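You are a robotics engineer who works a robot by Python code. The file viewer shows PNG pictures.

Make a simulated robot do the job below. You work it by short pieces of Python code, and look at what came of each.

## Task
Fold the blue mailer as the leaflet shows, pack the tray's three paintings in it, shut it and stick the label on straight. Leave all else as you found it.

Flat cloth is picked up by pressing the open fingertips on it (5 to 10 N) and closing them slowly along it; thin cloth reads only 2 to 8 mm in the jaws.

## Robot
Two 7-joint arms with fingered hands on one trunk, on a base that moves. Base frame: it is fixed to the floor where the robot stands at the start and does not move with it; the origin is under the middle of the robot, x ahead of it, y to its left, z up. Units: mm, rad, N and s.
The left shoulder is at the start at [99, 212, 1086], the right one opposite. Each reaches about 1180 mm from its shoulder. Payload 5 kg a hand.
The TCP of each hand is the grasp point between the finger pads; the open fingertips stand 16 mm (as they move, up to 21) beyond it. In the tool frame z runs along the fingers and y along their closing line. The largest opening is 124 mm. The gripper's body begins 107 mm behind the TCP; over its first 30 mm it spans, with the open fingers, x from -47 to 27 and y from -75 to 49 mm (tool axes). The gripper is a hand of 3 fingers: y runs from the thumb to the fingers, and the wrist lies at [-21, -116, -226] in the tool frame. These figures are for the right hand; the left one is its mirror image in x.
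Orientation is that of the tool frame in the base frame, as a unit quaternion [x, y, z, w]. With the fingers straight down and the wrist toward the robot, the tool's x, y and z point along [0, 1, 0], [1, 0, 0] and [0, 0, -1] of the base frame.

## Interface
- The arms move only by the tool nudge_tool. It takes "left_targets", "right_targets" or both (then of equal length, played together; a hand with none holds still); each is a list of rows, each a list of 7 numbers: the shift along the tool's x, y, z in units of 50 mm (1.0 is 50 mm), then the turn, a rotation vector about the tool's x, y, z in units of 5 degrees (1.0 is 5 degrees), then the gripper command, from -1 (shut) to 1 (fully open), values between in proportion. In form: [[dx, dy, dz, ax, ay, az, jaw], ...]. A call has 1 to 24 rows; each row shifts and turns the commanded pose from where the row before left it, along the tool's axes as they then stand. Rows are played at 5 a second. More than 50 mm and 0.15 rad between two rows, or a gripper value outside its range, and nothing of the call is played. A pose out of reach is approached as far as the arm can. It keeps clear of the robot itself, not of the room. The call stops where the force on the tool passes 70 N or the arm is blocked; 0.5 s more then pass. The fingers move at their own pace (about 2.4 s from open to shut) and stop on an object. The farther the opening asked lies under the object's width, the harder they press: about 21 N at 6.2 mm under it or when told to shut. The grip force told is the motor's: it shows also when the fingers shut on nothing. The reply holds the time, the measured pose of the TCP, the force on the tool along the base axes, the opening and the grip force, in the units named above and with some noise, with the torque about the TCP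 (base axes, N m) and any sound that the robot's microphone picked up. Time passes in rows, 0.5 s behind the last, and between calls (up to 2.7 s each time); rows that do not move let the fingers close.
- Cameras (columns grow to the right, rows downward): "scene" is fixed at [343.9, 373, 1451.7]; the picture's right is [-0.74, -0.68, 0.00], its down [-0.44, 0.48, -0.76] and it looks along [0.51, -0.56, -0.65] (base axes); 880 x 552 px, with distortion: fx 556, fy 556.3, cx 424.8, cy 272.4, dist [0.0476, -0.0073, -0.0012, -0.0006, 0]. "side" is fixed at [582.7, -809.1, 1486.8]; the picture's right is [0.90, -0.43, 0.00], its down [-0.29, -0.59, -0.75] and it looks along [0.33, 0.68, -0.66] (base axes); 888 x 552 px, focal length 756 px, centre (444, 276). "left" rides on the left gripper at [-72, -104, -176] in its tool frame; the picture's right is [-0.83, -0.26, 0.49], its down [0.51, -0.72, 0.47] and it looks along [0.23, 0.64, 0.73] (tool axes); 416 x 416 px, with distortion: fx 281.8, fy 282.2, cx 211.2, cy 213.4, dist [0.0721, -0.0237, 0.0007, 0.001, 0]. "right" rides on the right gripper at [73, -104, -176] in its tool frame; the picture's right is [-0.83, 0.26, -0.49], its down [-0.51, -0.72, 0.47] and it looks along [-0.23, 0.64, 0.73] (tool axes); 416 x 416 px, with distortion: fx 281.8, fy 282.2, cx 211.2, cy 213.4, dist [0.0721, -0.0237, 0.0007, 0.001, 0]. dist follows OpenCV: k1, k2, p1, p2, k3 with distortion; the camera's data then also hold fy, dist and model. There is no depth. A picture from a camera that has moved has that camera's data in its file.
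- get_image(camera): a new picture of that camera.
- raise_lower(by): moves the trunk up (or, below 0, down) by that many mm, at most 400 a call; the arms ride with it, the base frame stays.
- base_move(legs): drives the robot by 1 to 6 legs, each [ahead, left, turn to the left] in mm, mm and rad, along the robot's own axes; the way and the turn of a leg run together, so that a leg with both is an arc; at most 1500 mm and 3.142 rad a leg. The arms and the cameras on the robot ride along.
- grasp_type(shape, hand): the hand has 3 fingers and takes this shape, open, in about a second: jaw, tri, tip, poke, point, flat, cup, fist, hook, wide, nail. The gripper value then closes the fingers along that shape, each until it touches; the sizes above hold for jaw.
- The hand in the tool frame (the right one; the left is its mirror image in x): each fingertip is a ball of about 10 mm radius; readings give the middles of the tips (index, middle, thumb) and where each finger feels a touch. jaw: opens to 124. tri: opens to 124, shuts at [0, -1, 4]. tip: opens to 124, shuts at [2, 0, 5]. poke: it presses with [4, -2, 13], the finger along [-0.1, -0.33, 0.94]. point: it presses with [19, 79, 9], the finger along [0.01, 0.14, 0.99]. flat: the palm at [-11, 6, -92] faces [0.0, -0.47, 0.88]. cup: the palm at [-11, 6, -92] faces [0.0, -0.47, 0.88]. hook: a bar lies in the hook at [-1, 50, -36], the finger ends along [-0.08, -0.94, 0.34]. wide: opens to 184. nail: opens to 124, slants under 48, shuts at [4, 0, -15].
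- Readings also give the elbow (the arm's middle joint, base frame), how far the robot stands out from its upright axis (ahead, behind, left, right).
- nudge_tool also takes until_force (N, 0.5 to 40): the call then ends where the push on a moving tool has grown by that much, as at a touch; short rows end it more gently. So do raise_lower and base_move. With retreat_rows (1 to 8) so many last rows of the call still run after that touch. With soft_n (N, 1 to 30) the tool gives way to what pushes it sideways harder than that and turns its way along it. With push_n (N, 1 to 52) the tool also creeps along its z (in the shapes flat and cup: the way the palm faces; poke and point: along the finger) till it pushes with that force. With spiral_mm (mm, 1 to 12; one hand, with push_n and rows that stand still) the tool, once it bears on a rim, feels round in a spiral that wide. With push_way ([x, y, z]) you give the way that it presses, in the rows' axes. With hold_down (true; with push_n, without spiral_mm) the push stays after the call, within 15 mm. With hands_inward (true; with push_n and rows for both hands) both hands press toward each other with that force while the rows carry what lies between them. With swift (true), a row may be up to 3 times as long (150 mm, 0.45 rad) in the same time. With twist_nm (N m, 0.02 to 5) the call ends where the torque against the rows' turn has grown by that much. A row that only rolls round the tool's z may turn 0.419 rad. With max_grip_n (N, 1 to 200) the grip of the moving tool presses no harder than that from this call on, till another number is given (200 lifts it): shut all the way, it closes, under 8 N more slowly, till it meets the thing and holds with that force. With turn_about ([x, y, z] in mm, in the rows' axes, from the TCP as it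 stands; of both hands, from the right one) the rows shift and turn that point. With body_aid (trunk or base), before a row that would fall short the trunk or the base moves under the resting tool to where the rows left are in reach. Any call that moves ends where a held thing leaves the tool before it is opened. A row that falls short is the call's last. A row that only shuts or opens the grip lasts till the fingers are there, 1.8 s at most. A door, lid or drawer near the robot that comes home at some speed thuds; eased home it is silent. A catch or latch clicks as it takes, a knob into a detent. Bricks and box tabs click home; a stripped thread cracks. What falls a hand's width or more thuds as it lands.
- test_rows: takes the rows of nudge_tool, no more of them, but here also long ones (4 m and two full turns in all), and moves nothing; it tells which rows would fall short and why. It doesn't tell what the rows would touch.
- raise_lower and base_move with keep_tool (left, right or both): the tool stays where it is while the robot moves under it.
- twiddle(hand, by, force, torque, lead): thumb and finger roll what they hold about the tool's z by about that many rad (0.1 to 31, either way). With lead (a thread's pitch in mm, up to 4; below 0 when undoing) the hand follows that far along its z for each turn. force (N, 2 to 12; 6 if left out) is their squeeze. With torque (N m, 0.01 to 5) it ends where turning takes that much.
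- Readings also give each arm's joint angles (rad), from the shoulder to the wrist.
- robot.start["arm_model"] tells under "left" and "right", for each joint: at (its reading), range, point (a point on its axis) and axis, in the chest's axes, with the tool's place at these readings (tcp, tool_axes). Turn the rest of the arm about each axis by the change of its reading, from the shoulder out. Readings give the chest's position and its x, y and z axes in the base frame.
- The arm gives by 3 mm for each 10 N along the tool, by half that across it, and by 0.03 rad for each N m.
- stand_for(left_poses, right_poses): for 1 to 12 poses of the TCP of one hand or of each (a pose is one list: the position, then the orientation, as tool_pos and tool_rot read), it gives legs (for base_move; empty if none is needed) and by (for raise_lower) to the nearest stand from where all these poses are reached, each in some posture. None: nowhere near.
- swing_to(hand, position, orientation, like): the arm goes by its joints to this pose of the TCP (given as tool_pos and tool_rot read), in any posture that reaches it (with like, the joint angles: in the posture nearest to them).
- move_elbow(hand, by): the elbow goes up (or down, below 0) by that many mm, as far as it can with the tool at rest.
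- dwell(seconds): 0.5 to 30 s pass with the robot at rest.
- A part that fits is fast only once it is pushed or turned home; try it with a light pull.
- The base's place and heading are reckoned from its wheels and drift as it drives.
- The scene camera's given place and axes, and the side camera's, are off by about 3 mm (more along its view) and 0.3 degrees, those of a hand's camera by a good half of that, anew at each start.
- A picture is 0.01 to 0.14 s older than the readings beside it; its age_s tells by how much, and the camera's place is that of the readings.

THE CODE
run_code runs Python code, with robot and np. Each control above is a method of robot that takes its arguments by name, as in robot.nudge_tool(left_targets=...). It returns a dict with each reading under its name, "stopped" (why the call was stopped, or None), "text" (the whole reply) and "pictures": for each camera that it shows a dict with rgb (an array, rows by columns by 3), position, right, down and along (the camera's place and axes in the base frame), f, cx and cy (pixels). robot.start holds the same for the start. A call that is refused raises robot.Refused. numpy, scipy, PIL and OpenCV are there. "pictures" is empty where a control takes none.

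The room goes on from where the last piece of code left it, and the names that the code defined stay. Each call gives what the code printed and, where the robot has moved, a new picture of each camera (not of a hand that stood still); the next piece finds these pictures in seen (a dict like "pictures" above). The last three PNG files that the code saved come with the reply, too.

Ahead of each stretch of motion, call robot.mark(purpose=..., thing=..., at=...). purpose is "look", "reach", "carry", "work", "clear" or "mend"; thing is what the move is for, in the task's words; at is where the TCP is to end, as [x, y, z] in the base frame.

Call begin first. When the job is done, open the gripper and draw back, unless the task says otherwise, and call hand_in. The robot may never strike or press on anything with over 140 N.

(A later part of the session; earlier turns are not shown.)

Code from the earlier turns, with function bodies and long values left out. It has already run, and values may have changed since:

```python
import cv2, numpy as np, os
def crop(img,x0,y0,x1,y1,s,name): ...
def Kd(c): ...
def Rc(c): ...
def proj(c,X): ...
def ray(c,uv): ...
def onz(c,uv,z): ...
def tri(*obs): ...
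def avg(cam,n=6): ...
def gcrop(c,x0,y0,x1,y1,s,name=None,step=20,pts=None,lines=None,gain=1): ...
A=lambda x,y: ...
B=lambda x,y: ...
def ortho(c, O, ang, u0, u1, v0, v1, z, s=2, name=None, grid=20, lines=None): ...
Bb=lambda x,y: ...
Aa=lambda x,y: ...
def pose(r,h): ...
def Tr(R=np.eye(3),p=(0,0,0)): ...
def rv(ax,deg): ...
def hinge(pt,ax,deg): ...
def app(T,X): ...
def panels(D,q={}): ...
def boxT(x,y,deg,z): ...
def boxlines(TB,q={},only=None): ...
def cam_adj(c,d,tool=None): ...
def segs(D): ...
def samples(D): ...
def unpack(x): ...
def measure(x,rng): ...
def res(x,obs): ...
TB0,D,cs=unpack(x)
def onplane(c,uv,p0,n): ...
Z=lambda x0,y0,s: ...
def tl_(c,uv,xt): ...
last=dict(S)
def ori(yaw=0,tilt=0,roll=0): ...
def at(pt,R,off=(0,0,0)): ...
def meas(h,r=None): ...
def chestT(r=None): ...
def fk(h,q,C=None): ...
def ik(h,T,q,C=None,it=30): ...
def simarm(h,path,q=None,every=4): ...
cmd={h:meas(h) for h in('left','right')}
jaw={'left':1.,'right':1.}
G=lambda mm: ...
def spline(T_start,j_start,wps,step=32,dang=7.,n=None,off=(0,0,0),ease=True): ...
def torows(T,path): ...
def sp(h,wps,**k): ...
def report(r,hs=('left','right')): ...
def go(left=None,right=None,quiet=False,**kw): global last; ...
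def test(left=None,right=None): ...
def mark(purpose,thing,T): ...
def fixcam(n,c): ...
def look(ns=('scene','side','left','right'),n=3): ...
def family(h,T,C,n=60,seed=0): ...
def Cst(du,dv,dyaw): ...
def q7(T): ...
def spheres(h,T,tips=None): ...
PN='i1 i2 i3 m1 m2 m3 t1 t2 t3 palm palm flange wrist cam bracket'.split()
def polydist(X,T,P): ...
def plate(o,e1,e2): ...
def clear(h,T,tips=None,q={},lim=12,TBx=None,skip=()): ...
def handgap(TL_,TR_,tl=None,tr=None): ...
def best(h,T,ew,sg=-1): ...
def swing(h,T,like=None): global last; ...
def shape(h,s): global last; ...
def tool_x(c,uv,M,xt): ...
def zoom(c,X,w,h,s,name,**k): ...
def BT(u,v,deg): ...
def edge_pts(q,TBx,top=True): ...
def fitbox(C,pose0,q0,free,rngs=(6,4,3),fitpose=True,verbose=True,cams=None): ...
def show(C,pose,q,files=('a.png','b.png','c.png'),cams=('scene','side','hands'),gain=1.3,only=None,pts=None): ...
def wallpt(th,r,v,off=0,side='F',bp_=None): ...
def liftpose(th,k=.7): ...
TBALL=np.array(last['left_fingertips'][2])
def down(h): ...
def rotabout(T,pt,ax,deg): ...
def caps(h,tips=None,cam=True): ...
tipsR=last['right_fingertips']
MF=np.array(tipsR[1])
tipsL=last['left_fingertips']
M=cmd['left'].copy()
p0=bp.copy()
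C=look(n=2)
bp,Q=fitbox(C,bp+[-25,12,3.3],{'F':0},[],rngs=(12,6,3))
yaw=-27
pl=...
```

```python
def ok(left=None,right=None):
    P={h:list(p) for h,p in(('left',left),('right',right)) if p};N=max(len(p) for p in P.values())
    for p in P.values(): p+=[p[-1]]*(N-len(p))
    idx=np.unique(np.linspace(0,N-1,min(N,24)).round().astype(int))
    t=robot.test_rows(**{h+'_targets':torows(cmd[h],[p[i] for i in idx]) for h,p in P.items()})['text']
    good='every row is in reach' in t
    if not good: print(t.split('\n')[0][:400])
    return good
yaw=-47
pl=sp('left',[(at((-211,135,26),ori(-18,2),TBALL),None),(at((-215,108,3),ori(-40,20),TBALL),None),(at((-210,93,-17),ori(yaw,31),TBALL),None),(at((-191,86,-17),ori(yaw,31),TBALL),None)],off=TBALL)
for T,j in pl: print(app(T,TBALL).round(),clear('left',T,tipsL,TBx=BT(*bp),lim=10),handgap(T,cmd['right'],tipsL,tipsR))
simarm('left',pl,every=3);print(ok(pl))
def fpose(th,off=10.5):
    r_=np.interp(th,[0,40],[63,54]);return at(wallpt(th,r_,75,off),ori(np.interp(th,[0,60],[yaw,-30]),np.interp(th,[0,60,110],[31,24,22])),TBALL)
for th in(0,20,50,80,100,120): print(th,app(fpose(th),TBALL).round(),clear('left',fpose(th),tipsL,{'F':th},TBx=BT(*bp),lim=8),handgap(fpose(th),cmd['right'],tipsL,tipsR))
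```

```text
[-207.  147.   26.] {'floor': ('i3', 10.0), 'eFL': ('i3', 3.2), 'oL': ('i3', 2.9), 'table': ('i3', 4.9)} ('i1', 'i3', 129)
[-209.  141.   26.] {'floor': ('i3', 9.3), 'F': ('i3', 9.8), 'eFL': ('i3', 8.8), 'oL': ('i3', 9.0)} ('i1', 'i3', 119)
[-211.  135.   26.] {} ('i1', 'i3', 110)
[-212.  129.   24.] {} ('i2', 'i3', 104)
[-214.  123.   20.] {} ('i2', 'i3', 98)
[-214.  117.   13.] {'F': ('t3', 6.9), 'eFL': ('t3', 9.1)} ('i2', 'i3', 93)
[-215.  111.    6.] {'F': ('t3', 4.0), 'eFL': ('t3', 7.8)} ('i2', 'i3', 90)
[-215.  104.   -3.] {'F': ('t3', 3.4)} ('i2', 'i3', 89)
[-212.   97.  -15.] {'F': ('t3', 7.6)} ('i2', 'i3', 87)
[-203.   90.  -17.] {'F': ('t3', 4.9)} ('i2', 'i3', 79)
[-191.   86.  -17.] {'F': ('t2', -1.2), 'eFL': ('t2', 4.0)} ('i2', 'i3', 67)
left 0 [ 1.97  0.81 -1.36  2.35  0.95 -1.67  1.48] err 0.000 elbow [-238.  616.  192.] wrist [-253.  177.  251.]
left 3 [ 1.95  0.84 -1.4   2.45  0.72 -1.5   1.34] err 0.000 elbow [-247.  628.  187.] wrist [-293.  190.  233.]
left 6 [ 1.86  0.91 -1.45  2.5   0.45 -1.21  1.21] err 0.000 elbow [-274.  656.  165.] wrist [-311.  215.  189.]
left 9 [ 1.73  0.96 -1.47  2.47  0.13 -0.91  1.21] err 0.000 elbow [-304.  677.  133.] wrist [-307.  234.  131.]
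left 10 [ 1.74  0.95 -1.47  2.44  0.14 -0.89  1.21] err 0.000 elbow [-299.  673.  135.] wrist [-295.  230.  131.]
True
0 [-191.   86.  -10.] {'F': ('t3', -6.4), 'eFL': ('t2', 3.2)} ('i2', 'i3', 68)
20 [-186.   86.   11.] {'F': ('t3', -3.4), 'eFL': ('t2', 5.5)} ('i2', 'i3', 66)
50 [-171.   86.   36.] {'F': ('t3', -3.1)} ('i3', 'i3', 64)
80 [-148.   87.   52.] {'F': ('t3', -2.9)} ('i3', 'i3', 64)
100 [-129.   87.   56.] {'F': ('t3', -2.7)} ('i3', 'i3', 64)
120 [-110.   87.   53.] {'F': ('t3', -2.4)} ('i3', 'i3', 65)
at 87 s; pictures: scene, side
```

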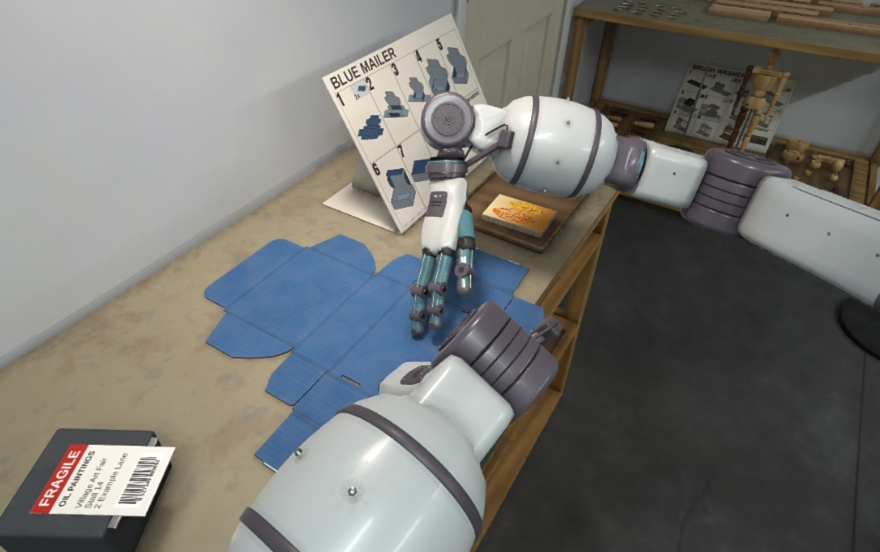

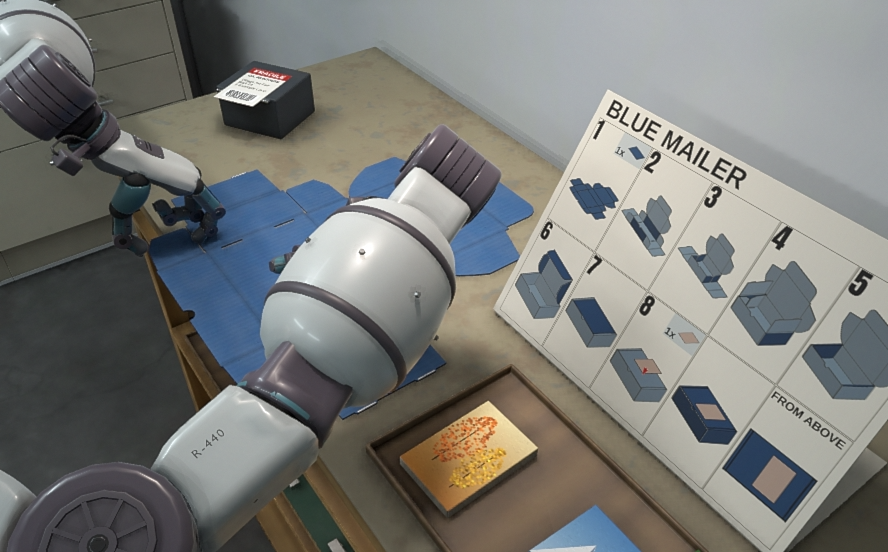

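```python
def press(h,n,rows=3):
    return go(**{h:[(cmd[h],jaw[h])]*rows},push_n=n,hold_down=True,push_way=down(h))
M=rotabout(cmd['right'],app(cmd['right'],MF),(0,1,0),4)
mark('work','blue mailer floor, hold it down',M)
go(right=sp('right',[(Tr(p=(0,0,-4))@M,None)],n=2,off=MF,ease=False),quiet=True)
press('right',12,4)
mark('reach','front wall of the blue mailer, from below',pl[-1][0])
go(left=pl)
mark('work','front wall of the blue mailer, fold it up',fpose(100))
go(left=[(fpose(t),jaw['left']) for t in(0,8,18,29,40,51,62,73,83,92,98,100,100,100,100)]);report(last,['right'])
C=look(n=3);bp,Q=fitbox(C,bp,{'F':100},['F'],rngs=(9,5,3));show(C,bp,Q)
```

```text
t 89.5 stopped: None ["right joints allow a turn about the tool's z of: [3.665, -0.873]"]
  right tcp [ -65.  -140.7   15.8] off [0. 0. 0.] 0.0deg F [-0.4 -3.4  6.1] open 119.2 0.1 elbow [-359. -375.  160.] q [1.895, 0.611, -1.133, 1.288, 1.904, -1.838, -0.812]
     tips [[-65.7, -17.6, 30.3], [-41.7, -7.8, 10.6], [-84.8, -60.9, 78.3]] {'right_mean force': [0.63, -2.17, 5.06], 'right_still pressing with': 12, 'right_touch': [None, [-17.0, 132.7, -18.3], None], "right joints allow a turn about the tool's z of": [3.665, -0.873]}
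t 92.9 stopped: None ["left joints allow a turn about the tool's z of: [1.222, -1.222]"]
  left tcp [-165.7   59.7   -2.5] off [-1.9  1.4  0.2] 0.2deg F [-2.9 -0.4  0. ] open 58.5 0.1 elbow [-300.  675.  132.] q [1.721, 0.953, -1.456, 2.438, 0.141, -0.897, 1.199]
     tips [[-145.5, 36.8, 22.4], [-178.7, 91.3, 43.9], [-193.2, 85.9, -15.9]] {'left_touch': [None, None, [11.5, -51.5, -34.4]], "left joints allow a turn about the tool's z of": [1.222, -1.222]}
t 96.0 stopped: None ["left joints allow a turn about the tool's z of: [4.189, -0.873]"]
  left tcp [-94.4  66.9  64.2] off [-1.1 -0.4 -0.2] 0.2deg F [-3.1  0.  -1. ] open 58.2 0.1 elbow [-240.  621.  175.] q [1.922, 0.824, -1.374, 2.346, 0.473, -1.278, 1.232]
     tips [[-65.4, 49.1, 84.3], [-109.7, 89.7, 114.8], [-129.4, 84.7, 55.8]] {'left_mean force': [-3.85, -1.06, -1.6], 'left_touch': [None, None, [2.6, -33.7, -1.5]], "left joints allow a turn about the tool's z of": [4.189, -0.873]}
t 96.0 stopped: None ["left joints allow a turn about the tool's z of: [4.189, -0.873]"]
  right tcp [ -63.3 -138.5   13.4] off [ 1.7  2.2 -2.4] 1.3deg F [ 3.7  2.2 10.4] open 119.2 0.0 elbow [-357. -371.  159.] q [1.887, 0.614, -1.124, 1.286, 1.911, -1.822, -0.817]
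     tips [[-62.8, -15.6, 30.3], [-36.3, -6.4, 10.1], [-82.7, -59.7, 77.3]] {'right_mean force': [3.13, 2.17, 11.21], 'right_still pressing with': 12, 'right_touch': [None, [-19.2, 132.5, -17.9], None]}
pose [-43.92  14.66  -2.02] {'F': (89.5, 124)} n 566 med 0.21
at 96 s; pictures: scene, right, left, side, a.png, b.png, c.png
```

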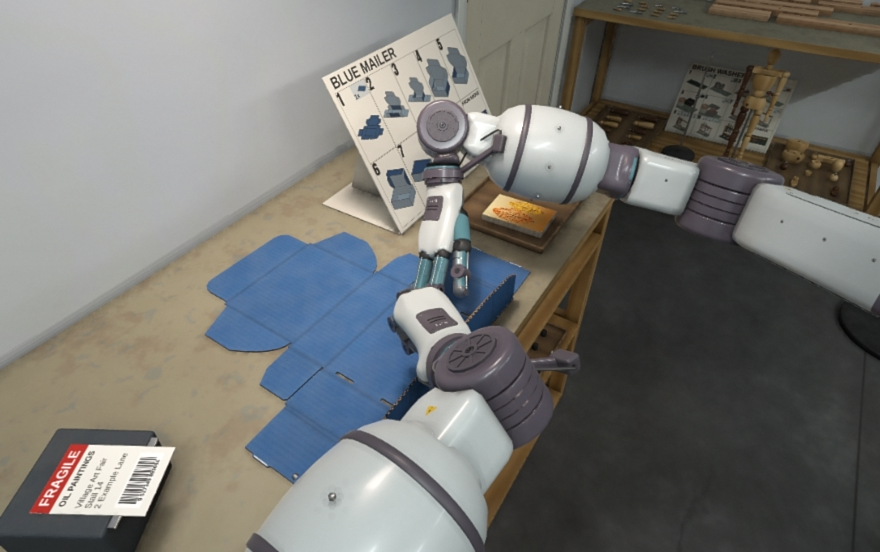

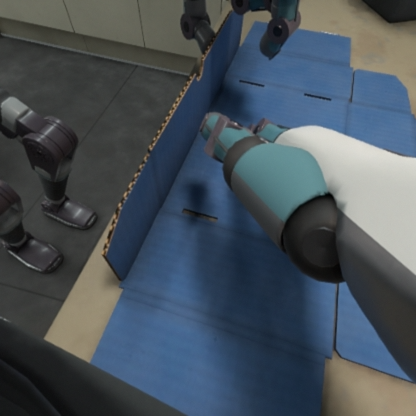

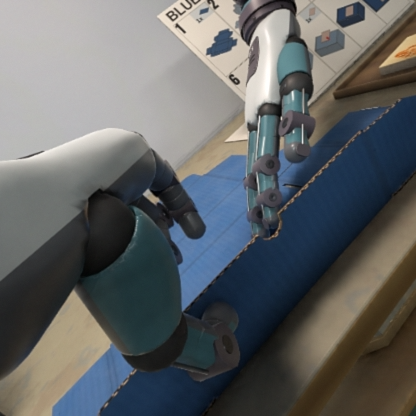

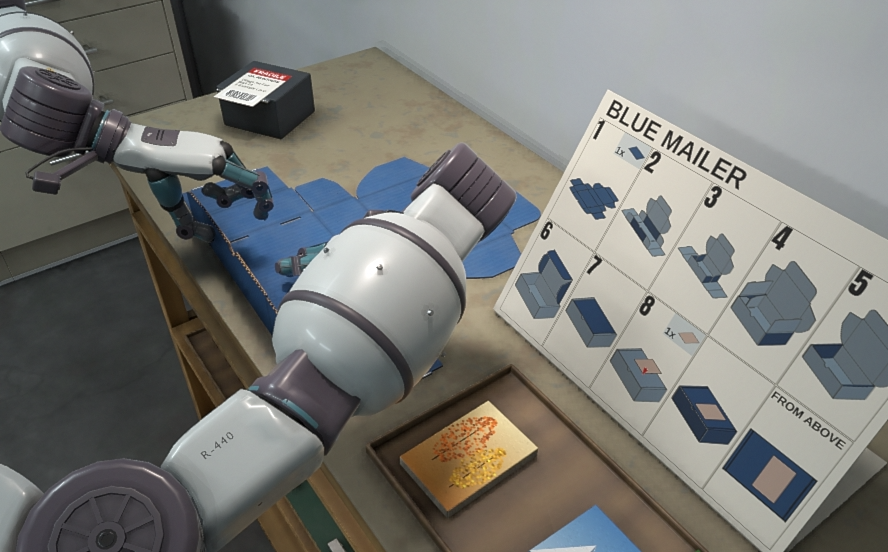

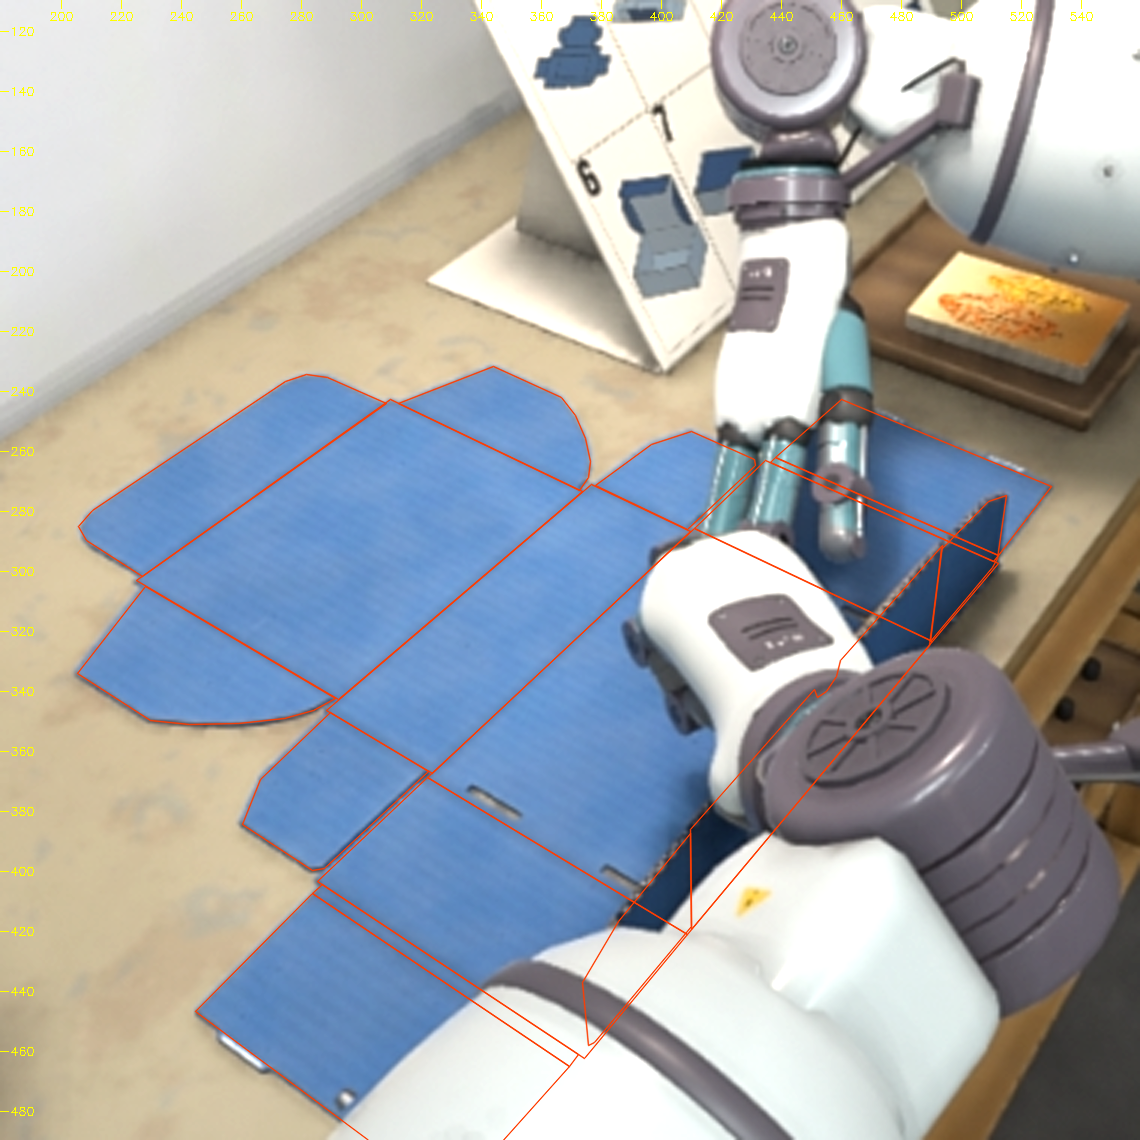

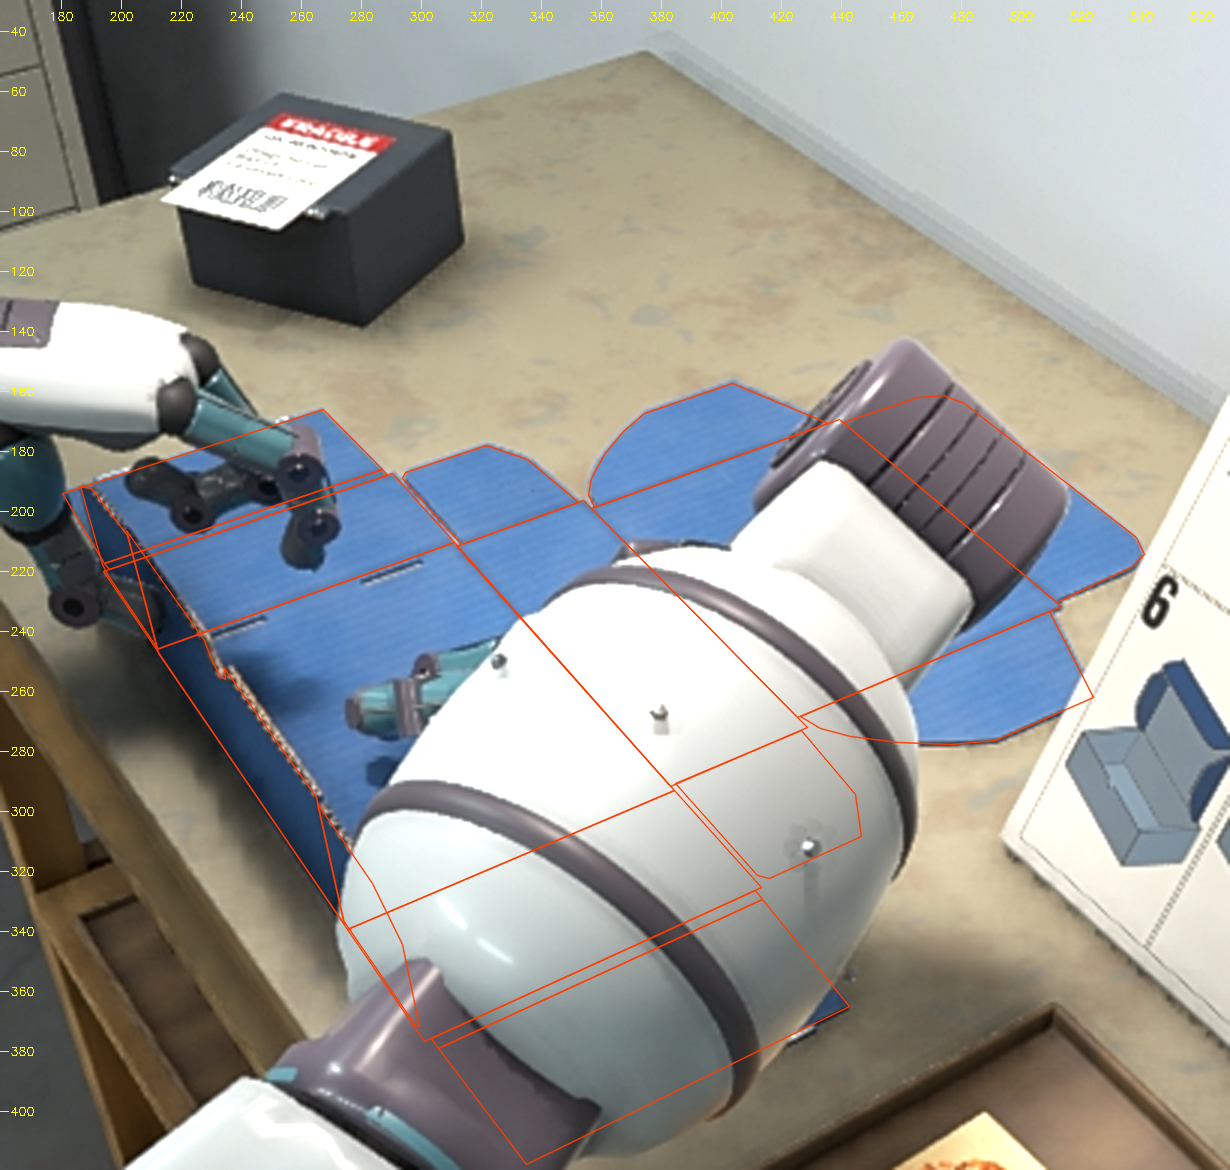

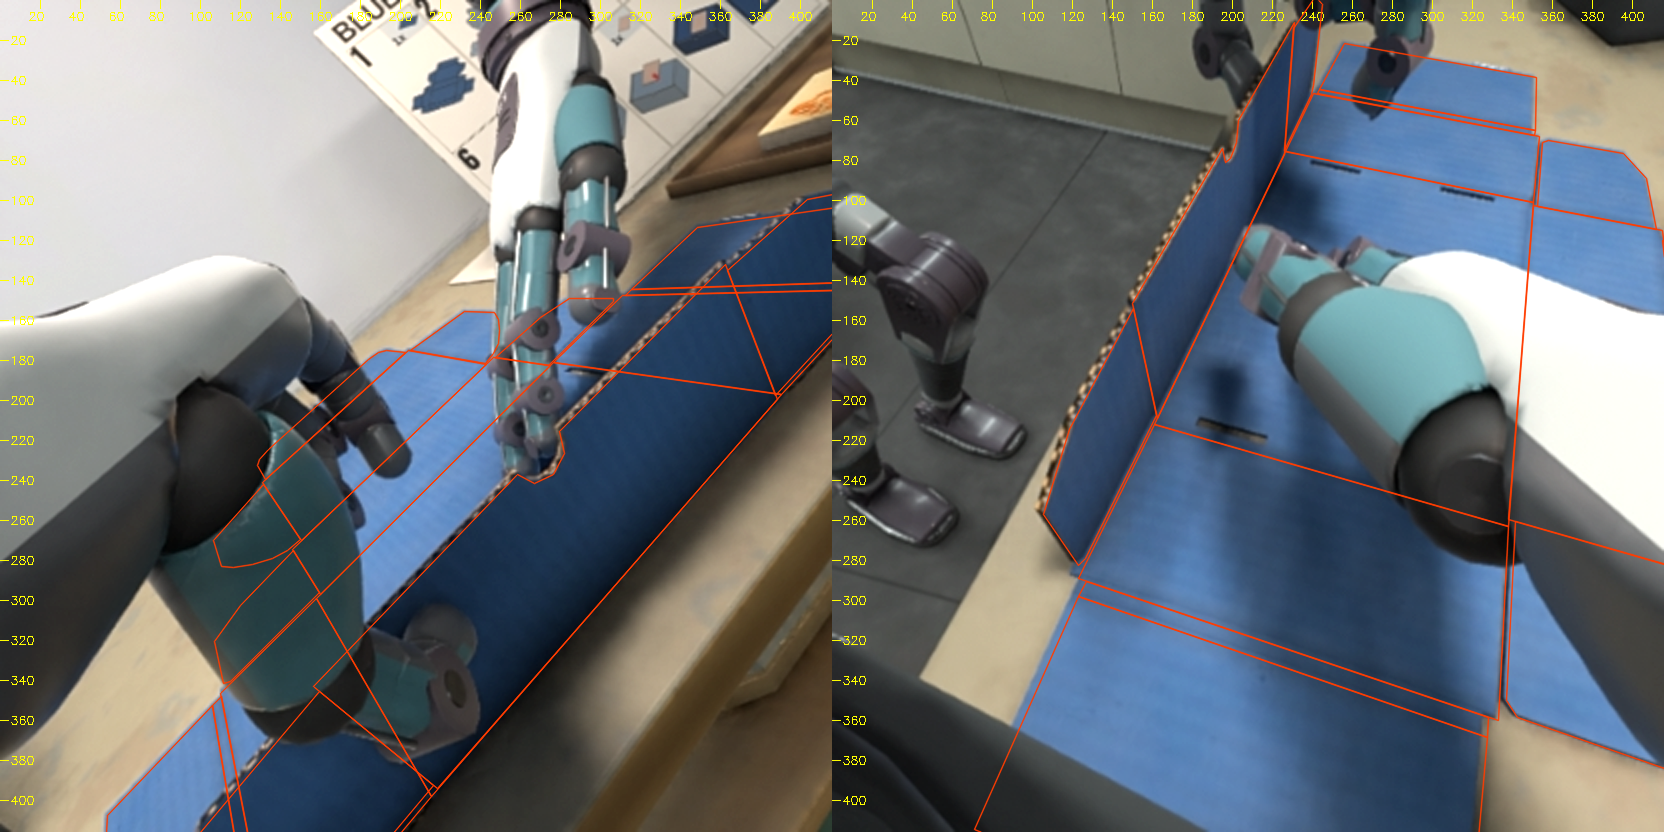

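```python
def fpose(th,off=10.5,v=72):
    r_=np.interp(th,[0,40],[63,54]);return at(wallpt(th,r_,v,off),ori(np.interp(th,[0,60],[yaw,-30]),np.interp(th,[0,60,110],[31,24,22])),TBALL)
go(left=[(fpose(t),jaw['left']) for t in(84,76,68,62,60,60,60)]);report(last,['right'])
C=look(n=3);bp,Q=fitbox(C,bp,{'F':65},['F'],rngs=(14,9,5,3));show(C,bp,Q,cams=('hands',))
```

```text
t 97.7 stopped: None ["left joints allow a turn about the tool's z of: [4.538, -1.571]"]
  left tcp [-118.3   72.5   52.1] off [0.5 1.1 0.1] 0.4deg F [-0.2 -0.3  0. ] open 58.5 0.0 elbow [-251.  630.  164.] q [1.874, 0.84, -1.381, 2.41, 0.393, -1.302, 1.265]
     tips [[-89.8, 54.9, 73.0], [-134.5, 96.0, 102.1], [-153.0, 91.3, 43.3]] {'left_mean force': [-0.79, 0.16, 0.12], 'left_touch': [None, None, [3.1, -31.4, -9.5]], "left joints allow a turn about the tool's z of": [4.538, -1.571]}
t 97.7 stopped: None ["left joints allow a turn about the tool's z of: [4.538, -1.571]"]
  right tcp [ -63.4 -137.4   13.1] off [ 1.6  3.3 -2.7] 1.7deg F [ 4.6  2.  11.1] open 119.2 0.2 elbow [-357. -371.  159.] q [1.885, 0.614, -1.122, 1.288, 1.911, -1.819, -0.817]
     tips [[-62.8, -14.7, 30.7], [-38.3, -6.5, 9.5], [-82.8, -59.0, 77.5]] {'right_mean force': [3.89, 3.07, 11.8], 'right_still pressing with': 12, 'right_touch': [None, [-17.9, 132.4, -17.5], None]}
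pose [-43.96  14.96  -2.05] {'F': (62.5, 114)} n 598 med 0.23
at 98 s; pictures: scene, left, side, a.png
```

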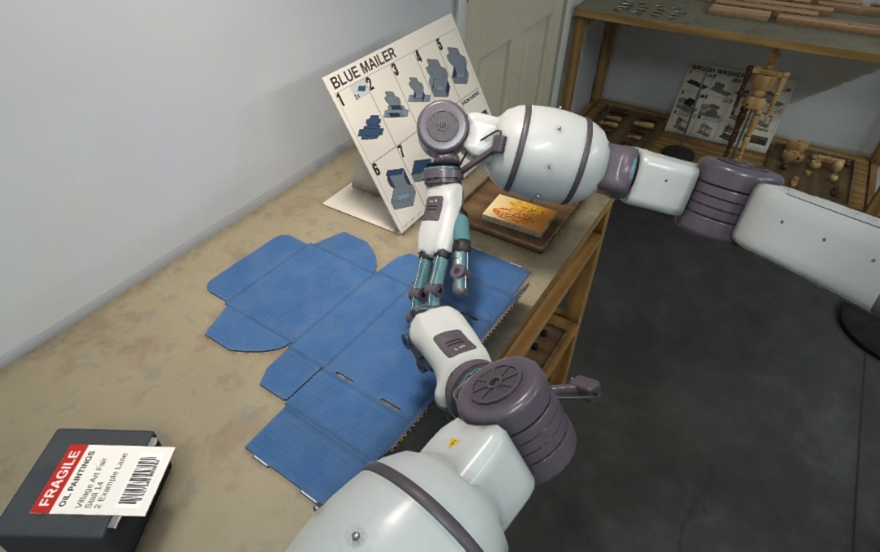

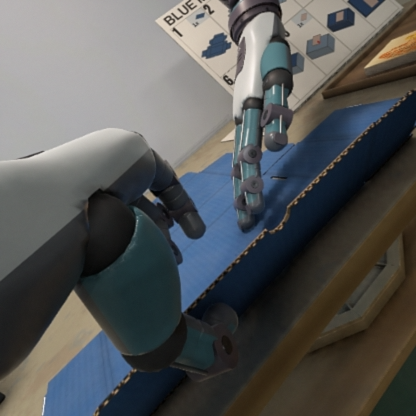

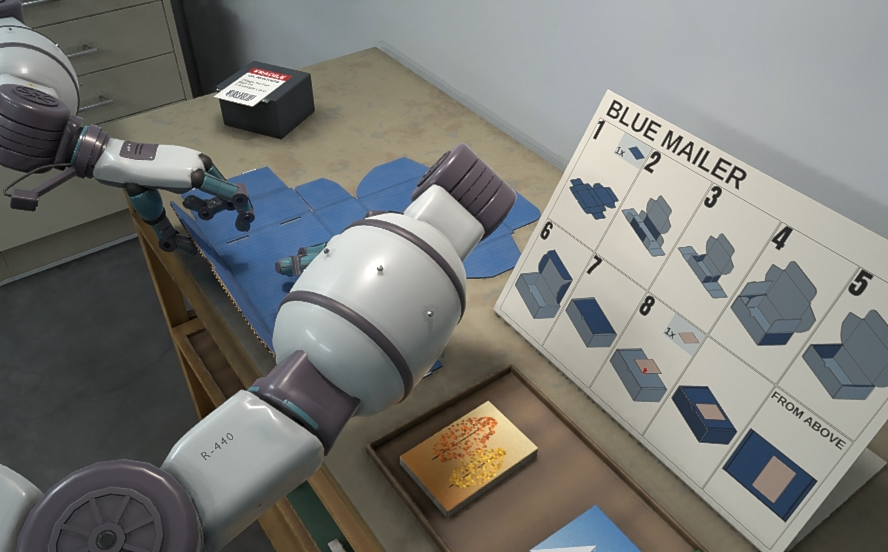

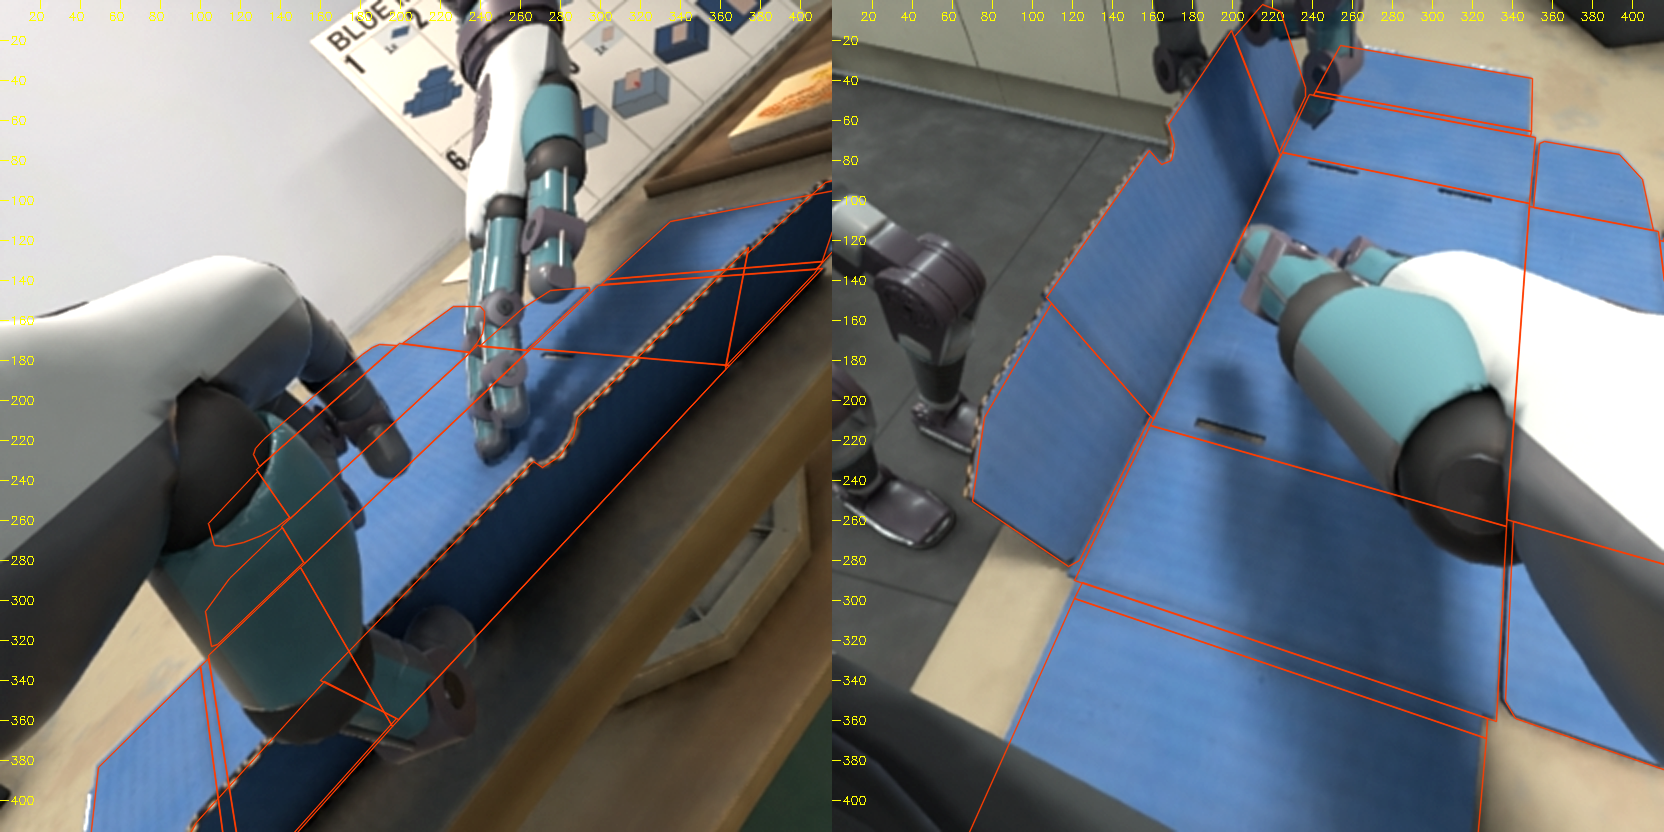

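```python
def fp2(th,v=56): return at(wallpt(th,54,v,np.interp(th,[60,90,125],[11,11,11.5])),ori(-28,np.interp(th,[60,110],[24,22])),TBALL)
print(handgap(fp2(128),meas('right'),tipsL,last['right_fingertips']),clear('right',meas('right'),last['right_fingertips'],{'F':126},TBx=BT(*bp),lim=20))
go(left=[(fp2(t,v),jaw['left']) for t,v in((67,66),(78,60),(90,56),(102,56),(113,56),(121,56),(126,56),(127,56),(127,56))]);report(last,['right'])
C=look(n=2);bp,Q=fitbox(C,bp,{'F':122},['F'],rngs=(12,8,5,3));show(C,bp,Q,cams=('hands',))
```

```text
('i3', 'm2', 58) {'floor': ('m3', -3.0), 'F': ('t3', 6.3), 'table': ('m3', -1.0)}
t 99.8 stopped: None ["left joints allow a turn about the tool's z of: [4.189, -1.745]"]
  left tcp [-61.   53.5  59.2] off [-1.9 -1.2  0.1] 0.5deg F [-5.7  0.7  1.5] open 58.5 0.0 elbow [-231.  601.  176.] q [1.929, 0.777, -1.37, 2.257, 0.487, -1.276, 1.222]
     tips [[-31.2, 36.7, 78.8], [-76.4, 75.6, 110.1], [-96.1, 70.1, 52.7]] {'left_touch': [None, None, [3.1, -37.0, 5.2]], "left joints allow a turn about the tool's z of": [4.189, -1.745]}
t 99.8 stopped: None ["left joints allow a turn about the tool's z of: [4.189, -1.745]"]
  right tcp [ -63.9 -138.1   12.7] off [ 1.1  2.7 -3.1] 1.5deg F [ 4.   2.2 12. ] open 119.2 0.0 elbow [-359. -372.  154.] q [1.887, 0.614, -1.122, 1.288, 1.913, -1.82, -0.815]
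     tips [[-63.3, -15.3, 30.1], [-38.9, -7.1, 8.8], [-83.3, -59.5, 76.9]] {'right_still pressing with': 12, 'right_touch': [None, [-18.5, 131.3, -18.1], None]}
pose [-44.06  14.54  -2.02] {'F': (122.4, 80)} n 482 med 0.21
at 100 s; pictures: scene, left, side, a.png
```

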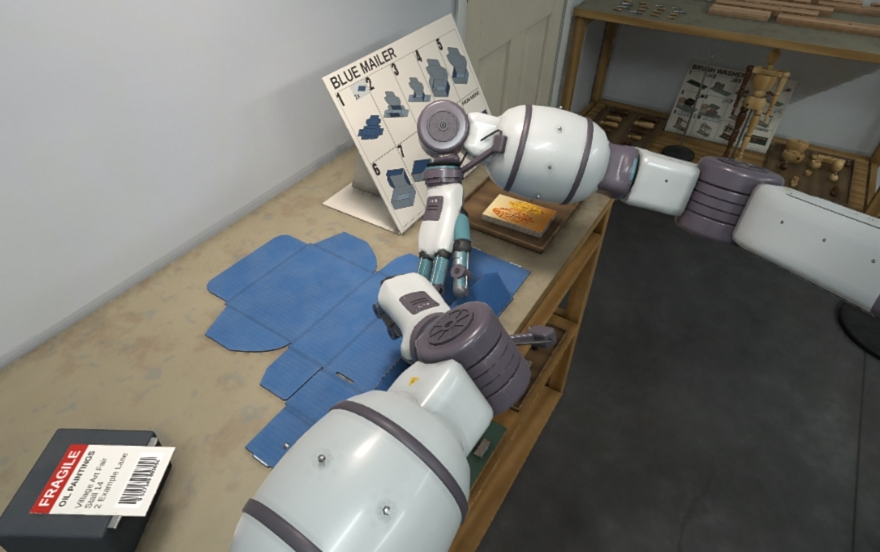

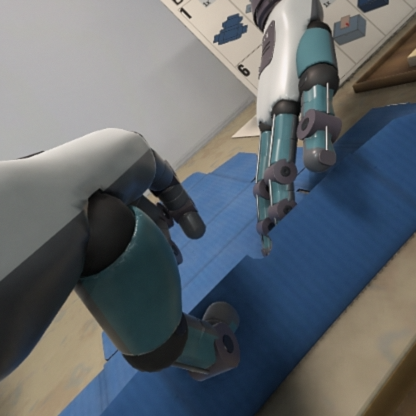

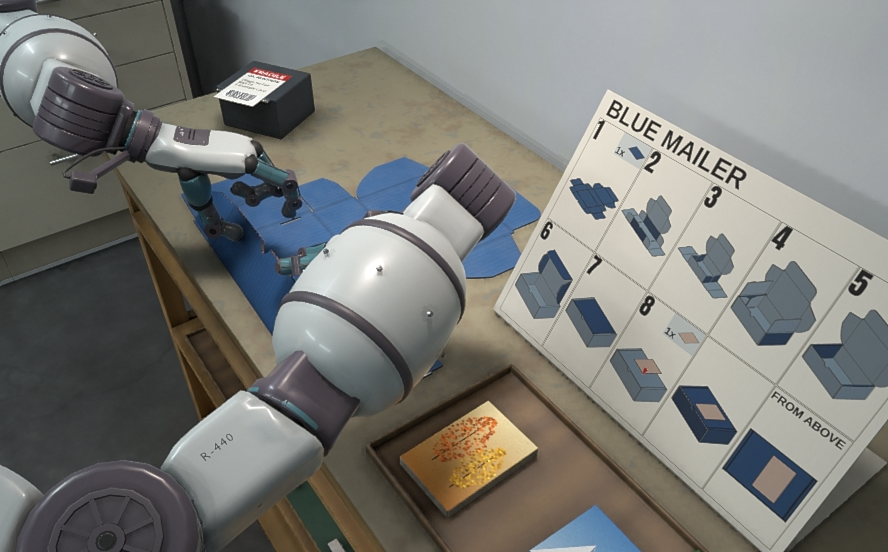

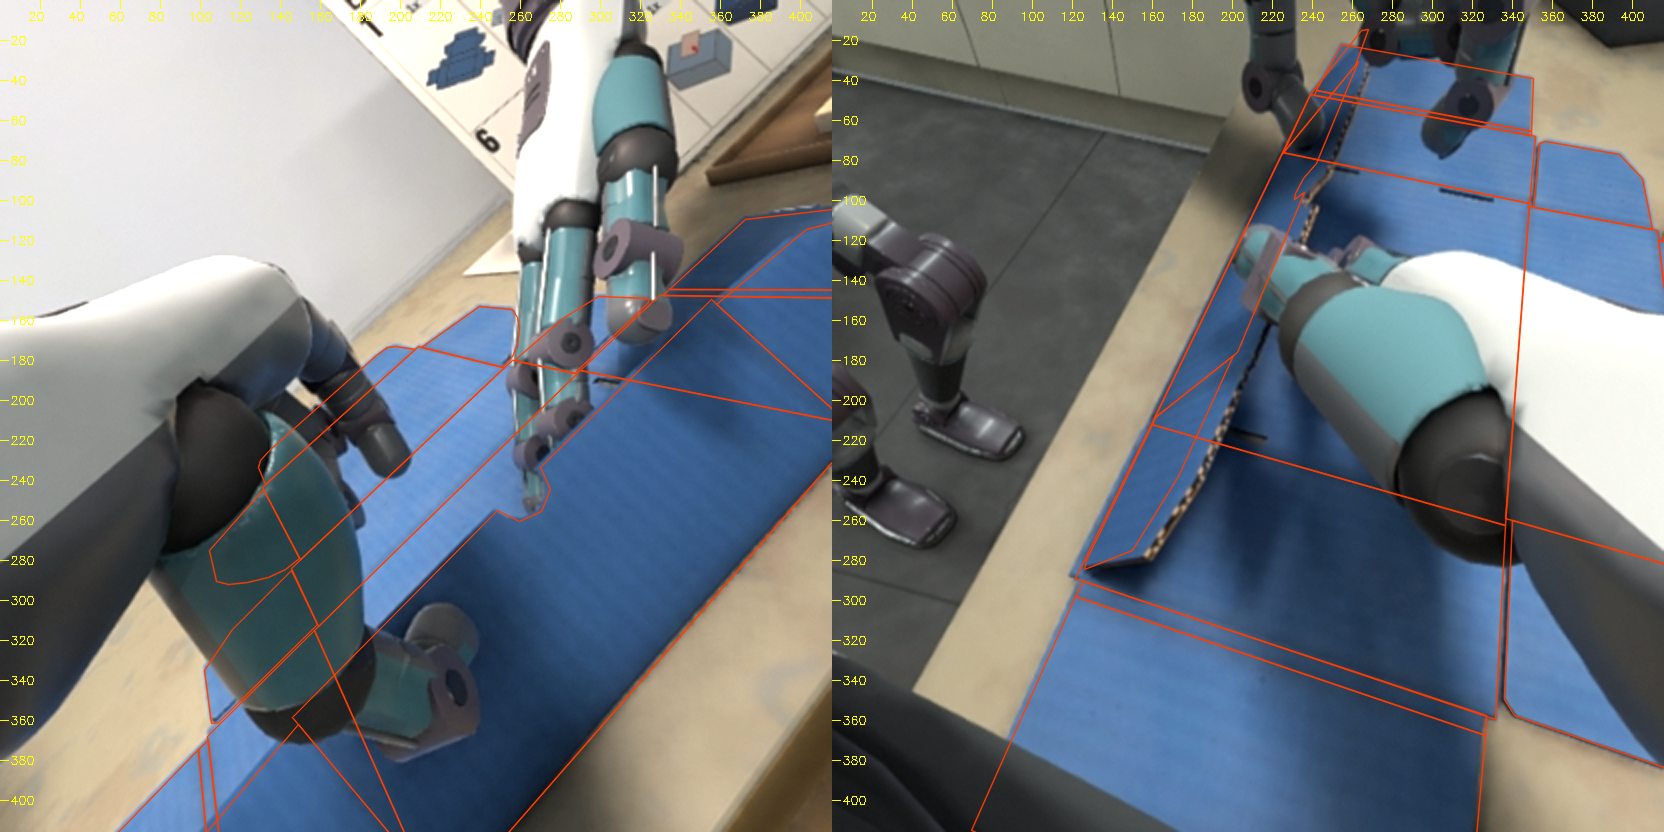

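```python
go(left=[(fp2(t,v),jaw['left']) for t,v in((121,56),(110,57),(98,60),(87,63),(79,66),(76,68))])
C=look(n=3);bp,Q=fitbox(C,bp,{'F':86},['F'],rngs=(12,8,5,3));show(C,bp,Q,cams=('hands',))
```

```text
t 101.4 stopped: None ["left joints allow a turn about the tool's z of: [4.363, -1.571]"]
  left tcp [-105.5   68.6   59.6] off [ 0.4  0.6 -0.2] 0.3deg F [-0.2  0.3  0.6] open 58.6 0.0 elbow [-243.  618.  172.] q [1.894, 0.813, -1.374, 2.381, 0.415, -1.339, 1.278]
     tips [[-76.2, 52.2, 80.2], [-122.2, 91.4, 109.8], [-141.1, 86.4, 51.2]] {"left joints allow a turn about the tool's z of": [4.363, -1.571]}
pose [-43.95  14.83  -2.04] {'F': (84.6, 127)} n 598 med 0.21
at 101 s; pictures: scene, left, side, a.png
```

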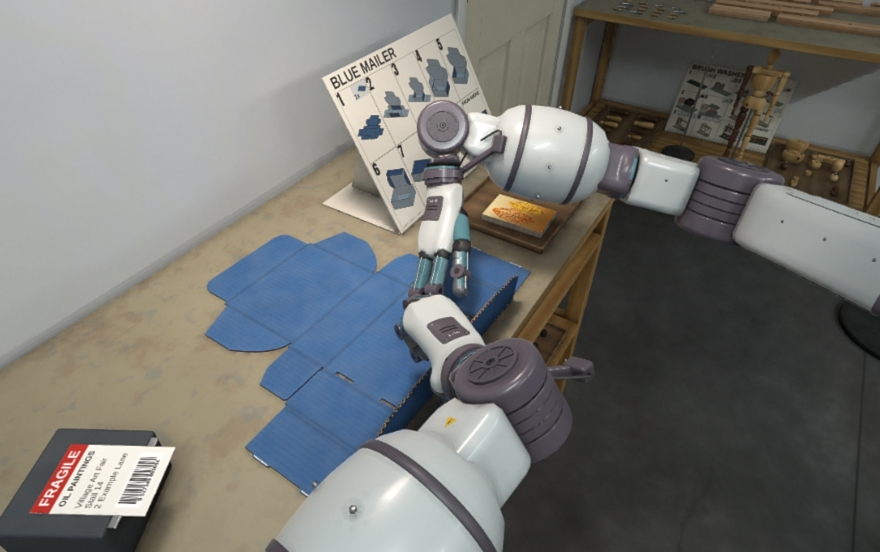

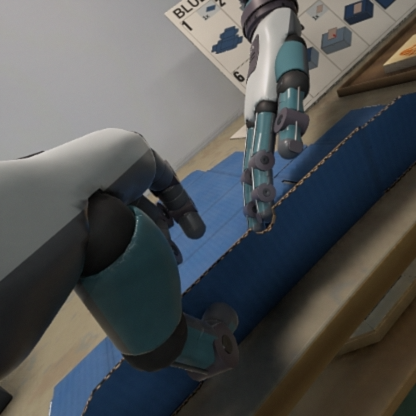

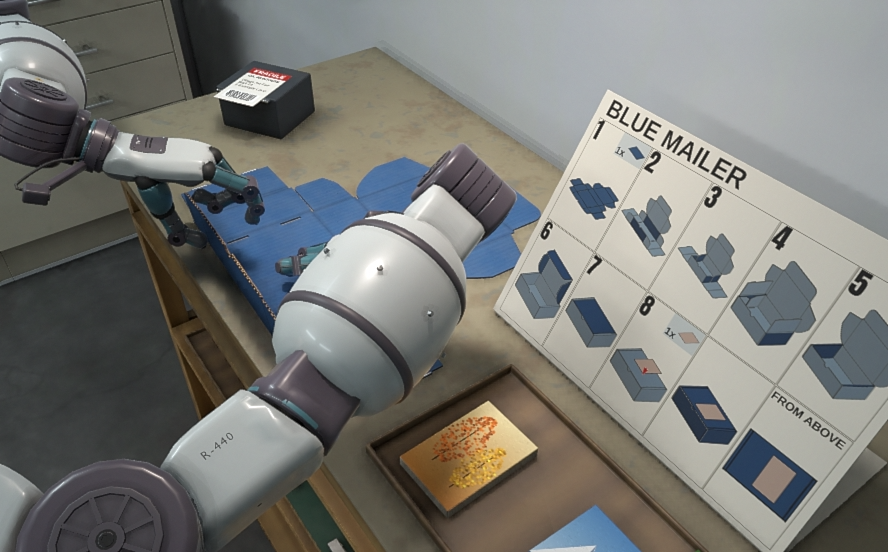

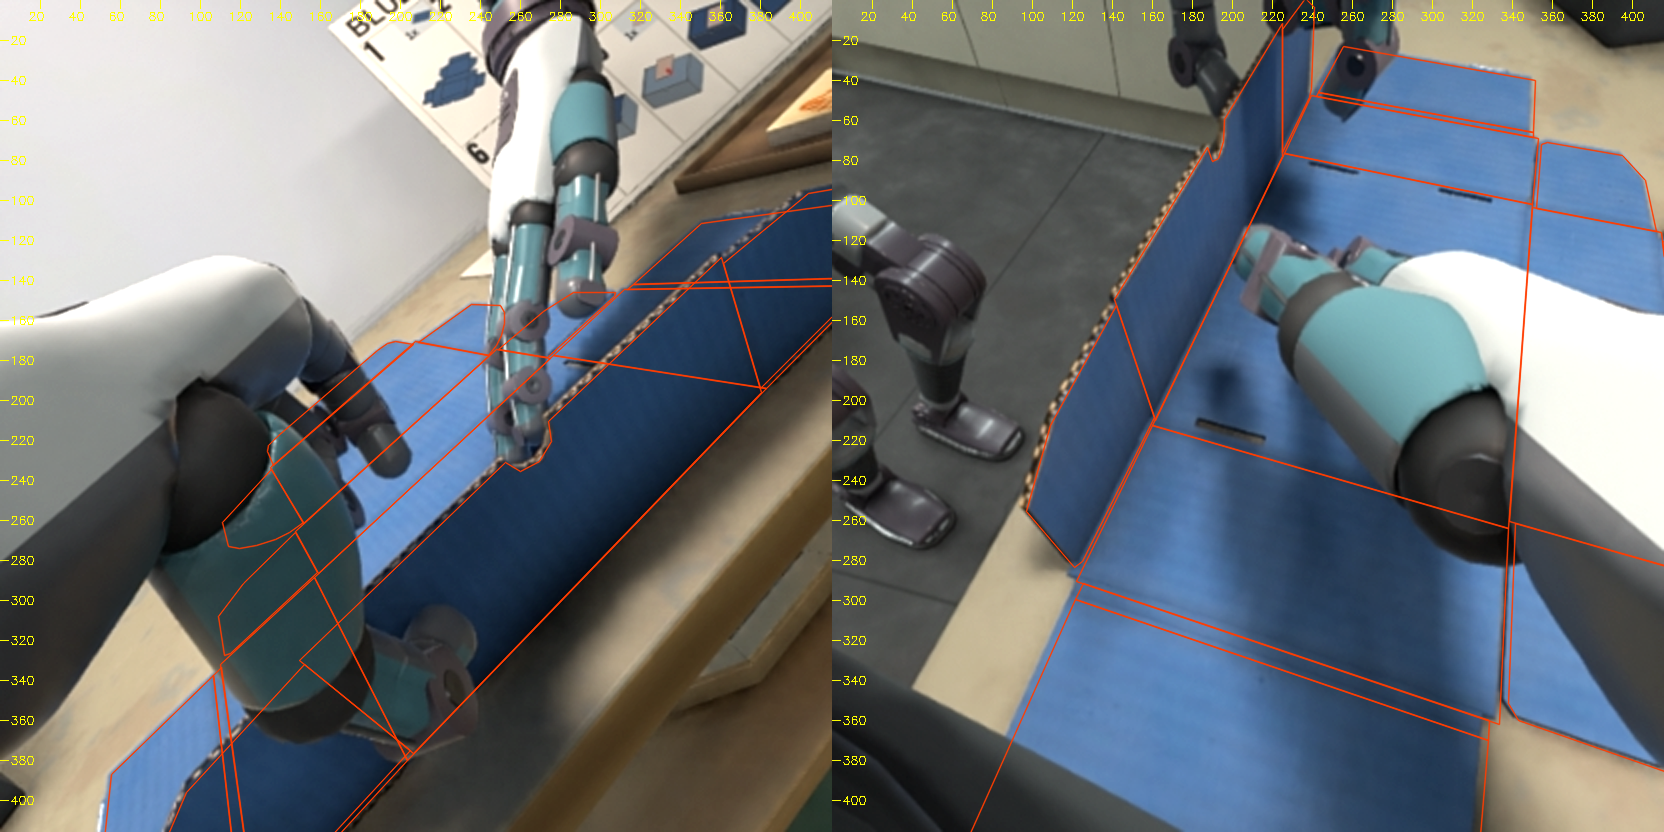

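```python
MR=meas('right');tipsR=last['right_fingertips']
X,r_,ID=spheres('right',MR,tipsR)
for th in(100,110,120,130,137):
    Tp,P_=panels(D,{'F':th})['F'];d=polydist(X,BT(*bp)@Tp,P_)-r_-1
    print(th,{PN[i]:round(d[ID==i].min(),1) for i in range(9) if d[ID==i].min()<15})
print(handgap(fp2(137),MR,tipsL,tipsR),clear('left',fp2(137),tipsL,{'F':137},TBx=BT(*bp)))
```

```text
100 {}
110 {'t3': np.float64(5.9)}
120 {'t3': np.float64(2.5)}
130 {'i2': np.float64(10.4), 'i3': np.float64(11.9), 't3': np.float64(9.2)}
137 {'i2': np.float64(2.2), 'i3': np.float64(3.7)}
('i3', 'm2', 56) {'F': ('t3', -1.3)}
at 101 s; pictures: none, as the robot has not moved
```

```python
go(left=[(fp2(t,v),jaw['left']) for t,v in((84,65),(97,60),(111,56),(123,56),(132,56),(136.5,56),(137,56),(137,56),(131,56),(119,57),(105,60),(92,63),(83,66),(80,68))])
C=look(n=3);bp,Q=fitbox(C,bp,{'F':90},['F'],rngs=(12,8,5,3));show(C,bp,Q,cams=('hands',))
```

```text
t 104.7 stopped: None ["left joints allow a turn about the tool's z of: [4.363, -1.571]"]
  left tcp [-103.2   67.3   61.2] off [-0.9 -0.9  0. ] 0.5deg F [-1.6 -0.7  0.7] open 58.2 0.0 elbow [-241.  619.  170.] q [1.902, 0.815, -1.367, 2.372, 0.435, -1.33, 1.262]
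     tips [[-73.9, 50.6, 81.6], [-119.6, 89.9, 111.6], [-139.3, 85.5, 53.6]] {"left joints allow a turn about the tool's z of": [4.363, -1.571]}
pose [-43.45  14.52  -2.23] {'F': (91.8, 127)} n 578 med 0.3
at 105 s; pictures: scene, left, side, a.png
```

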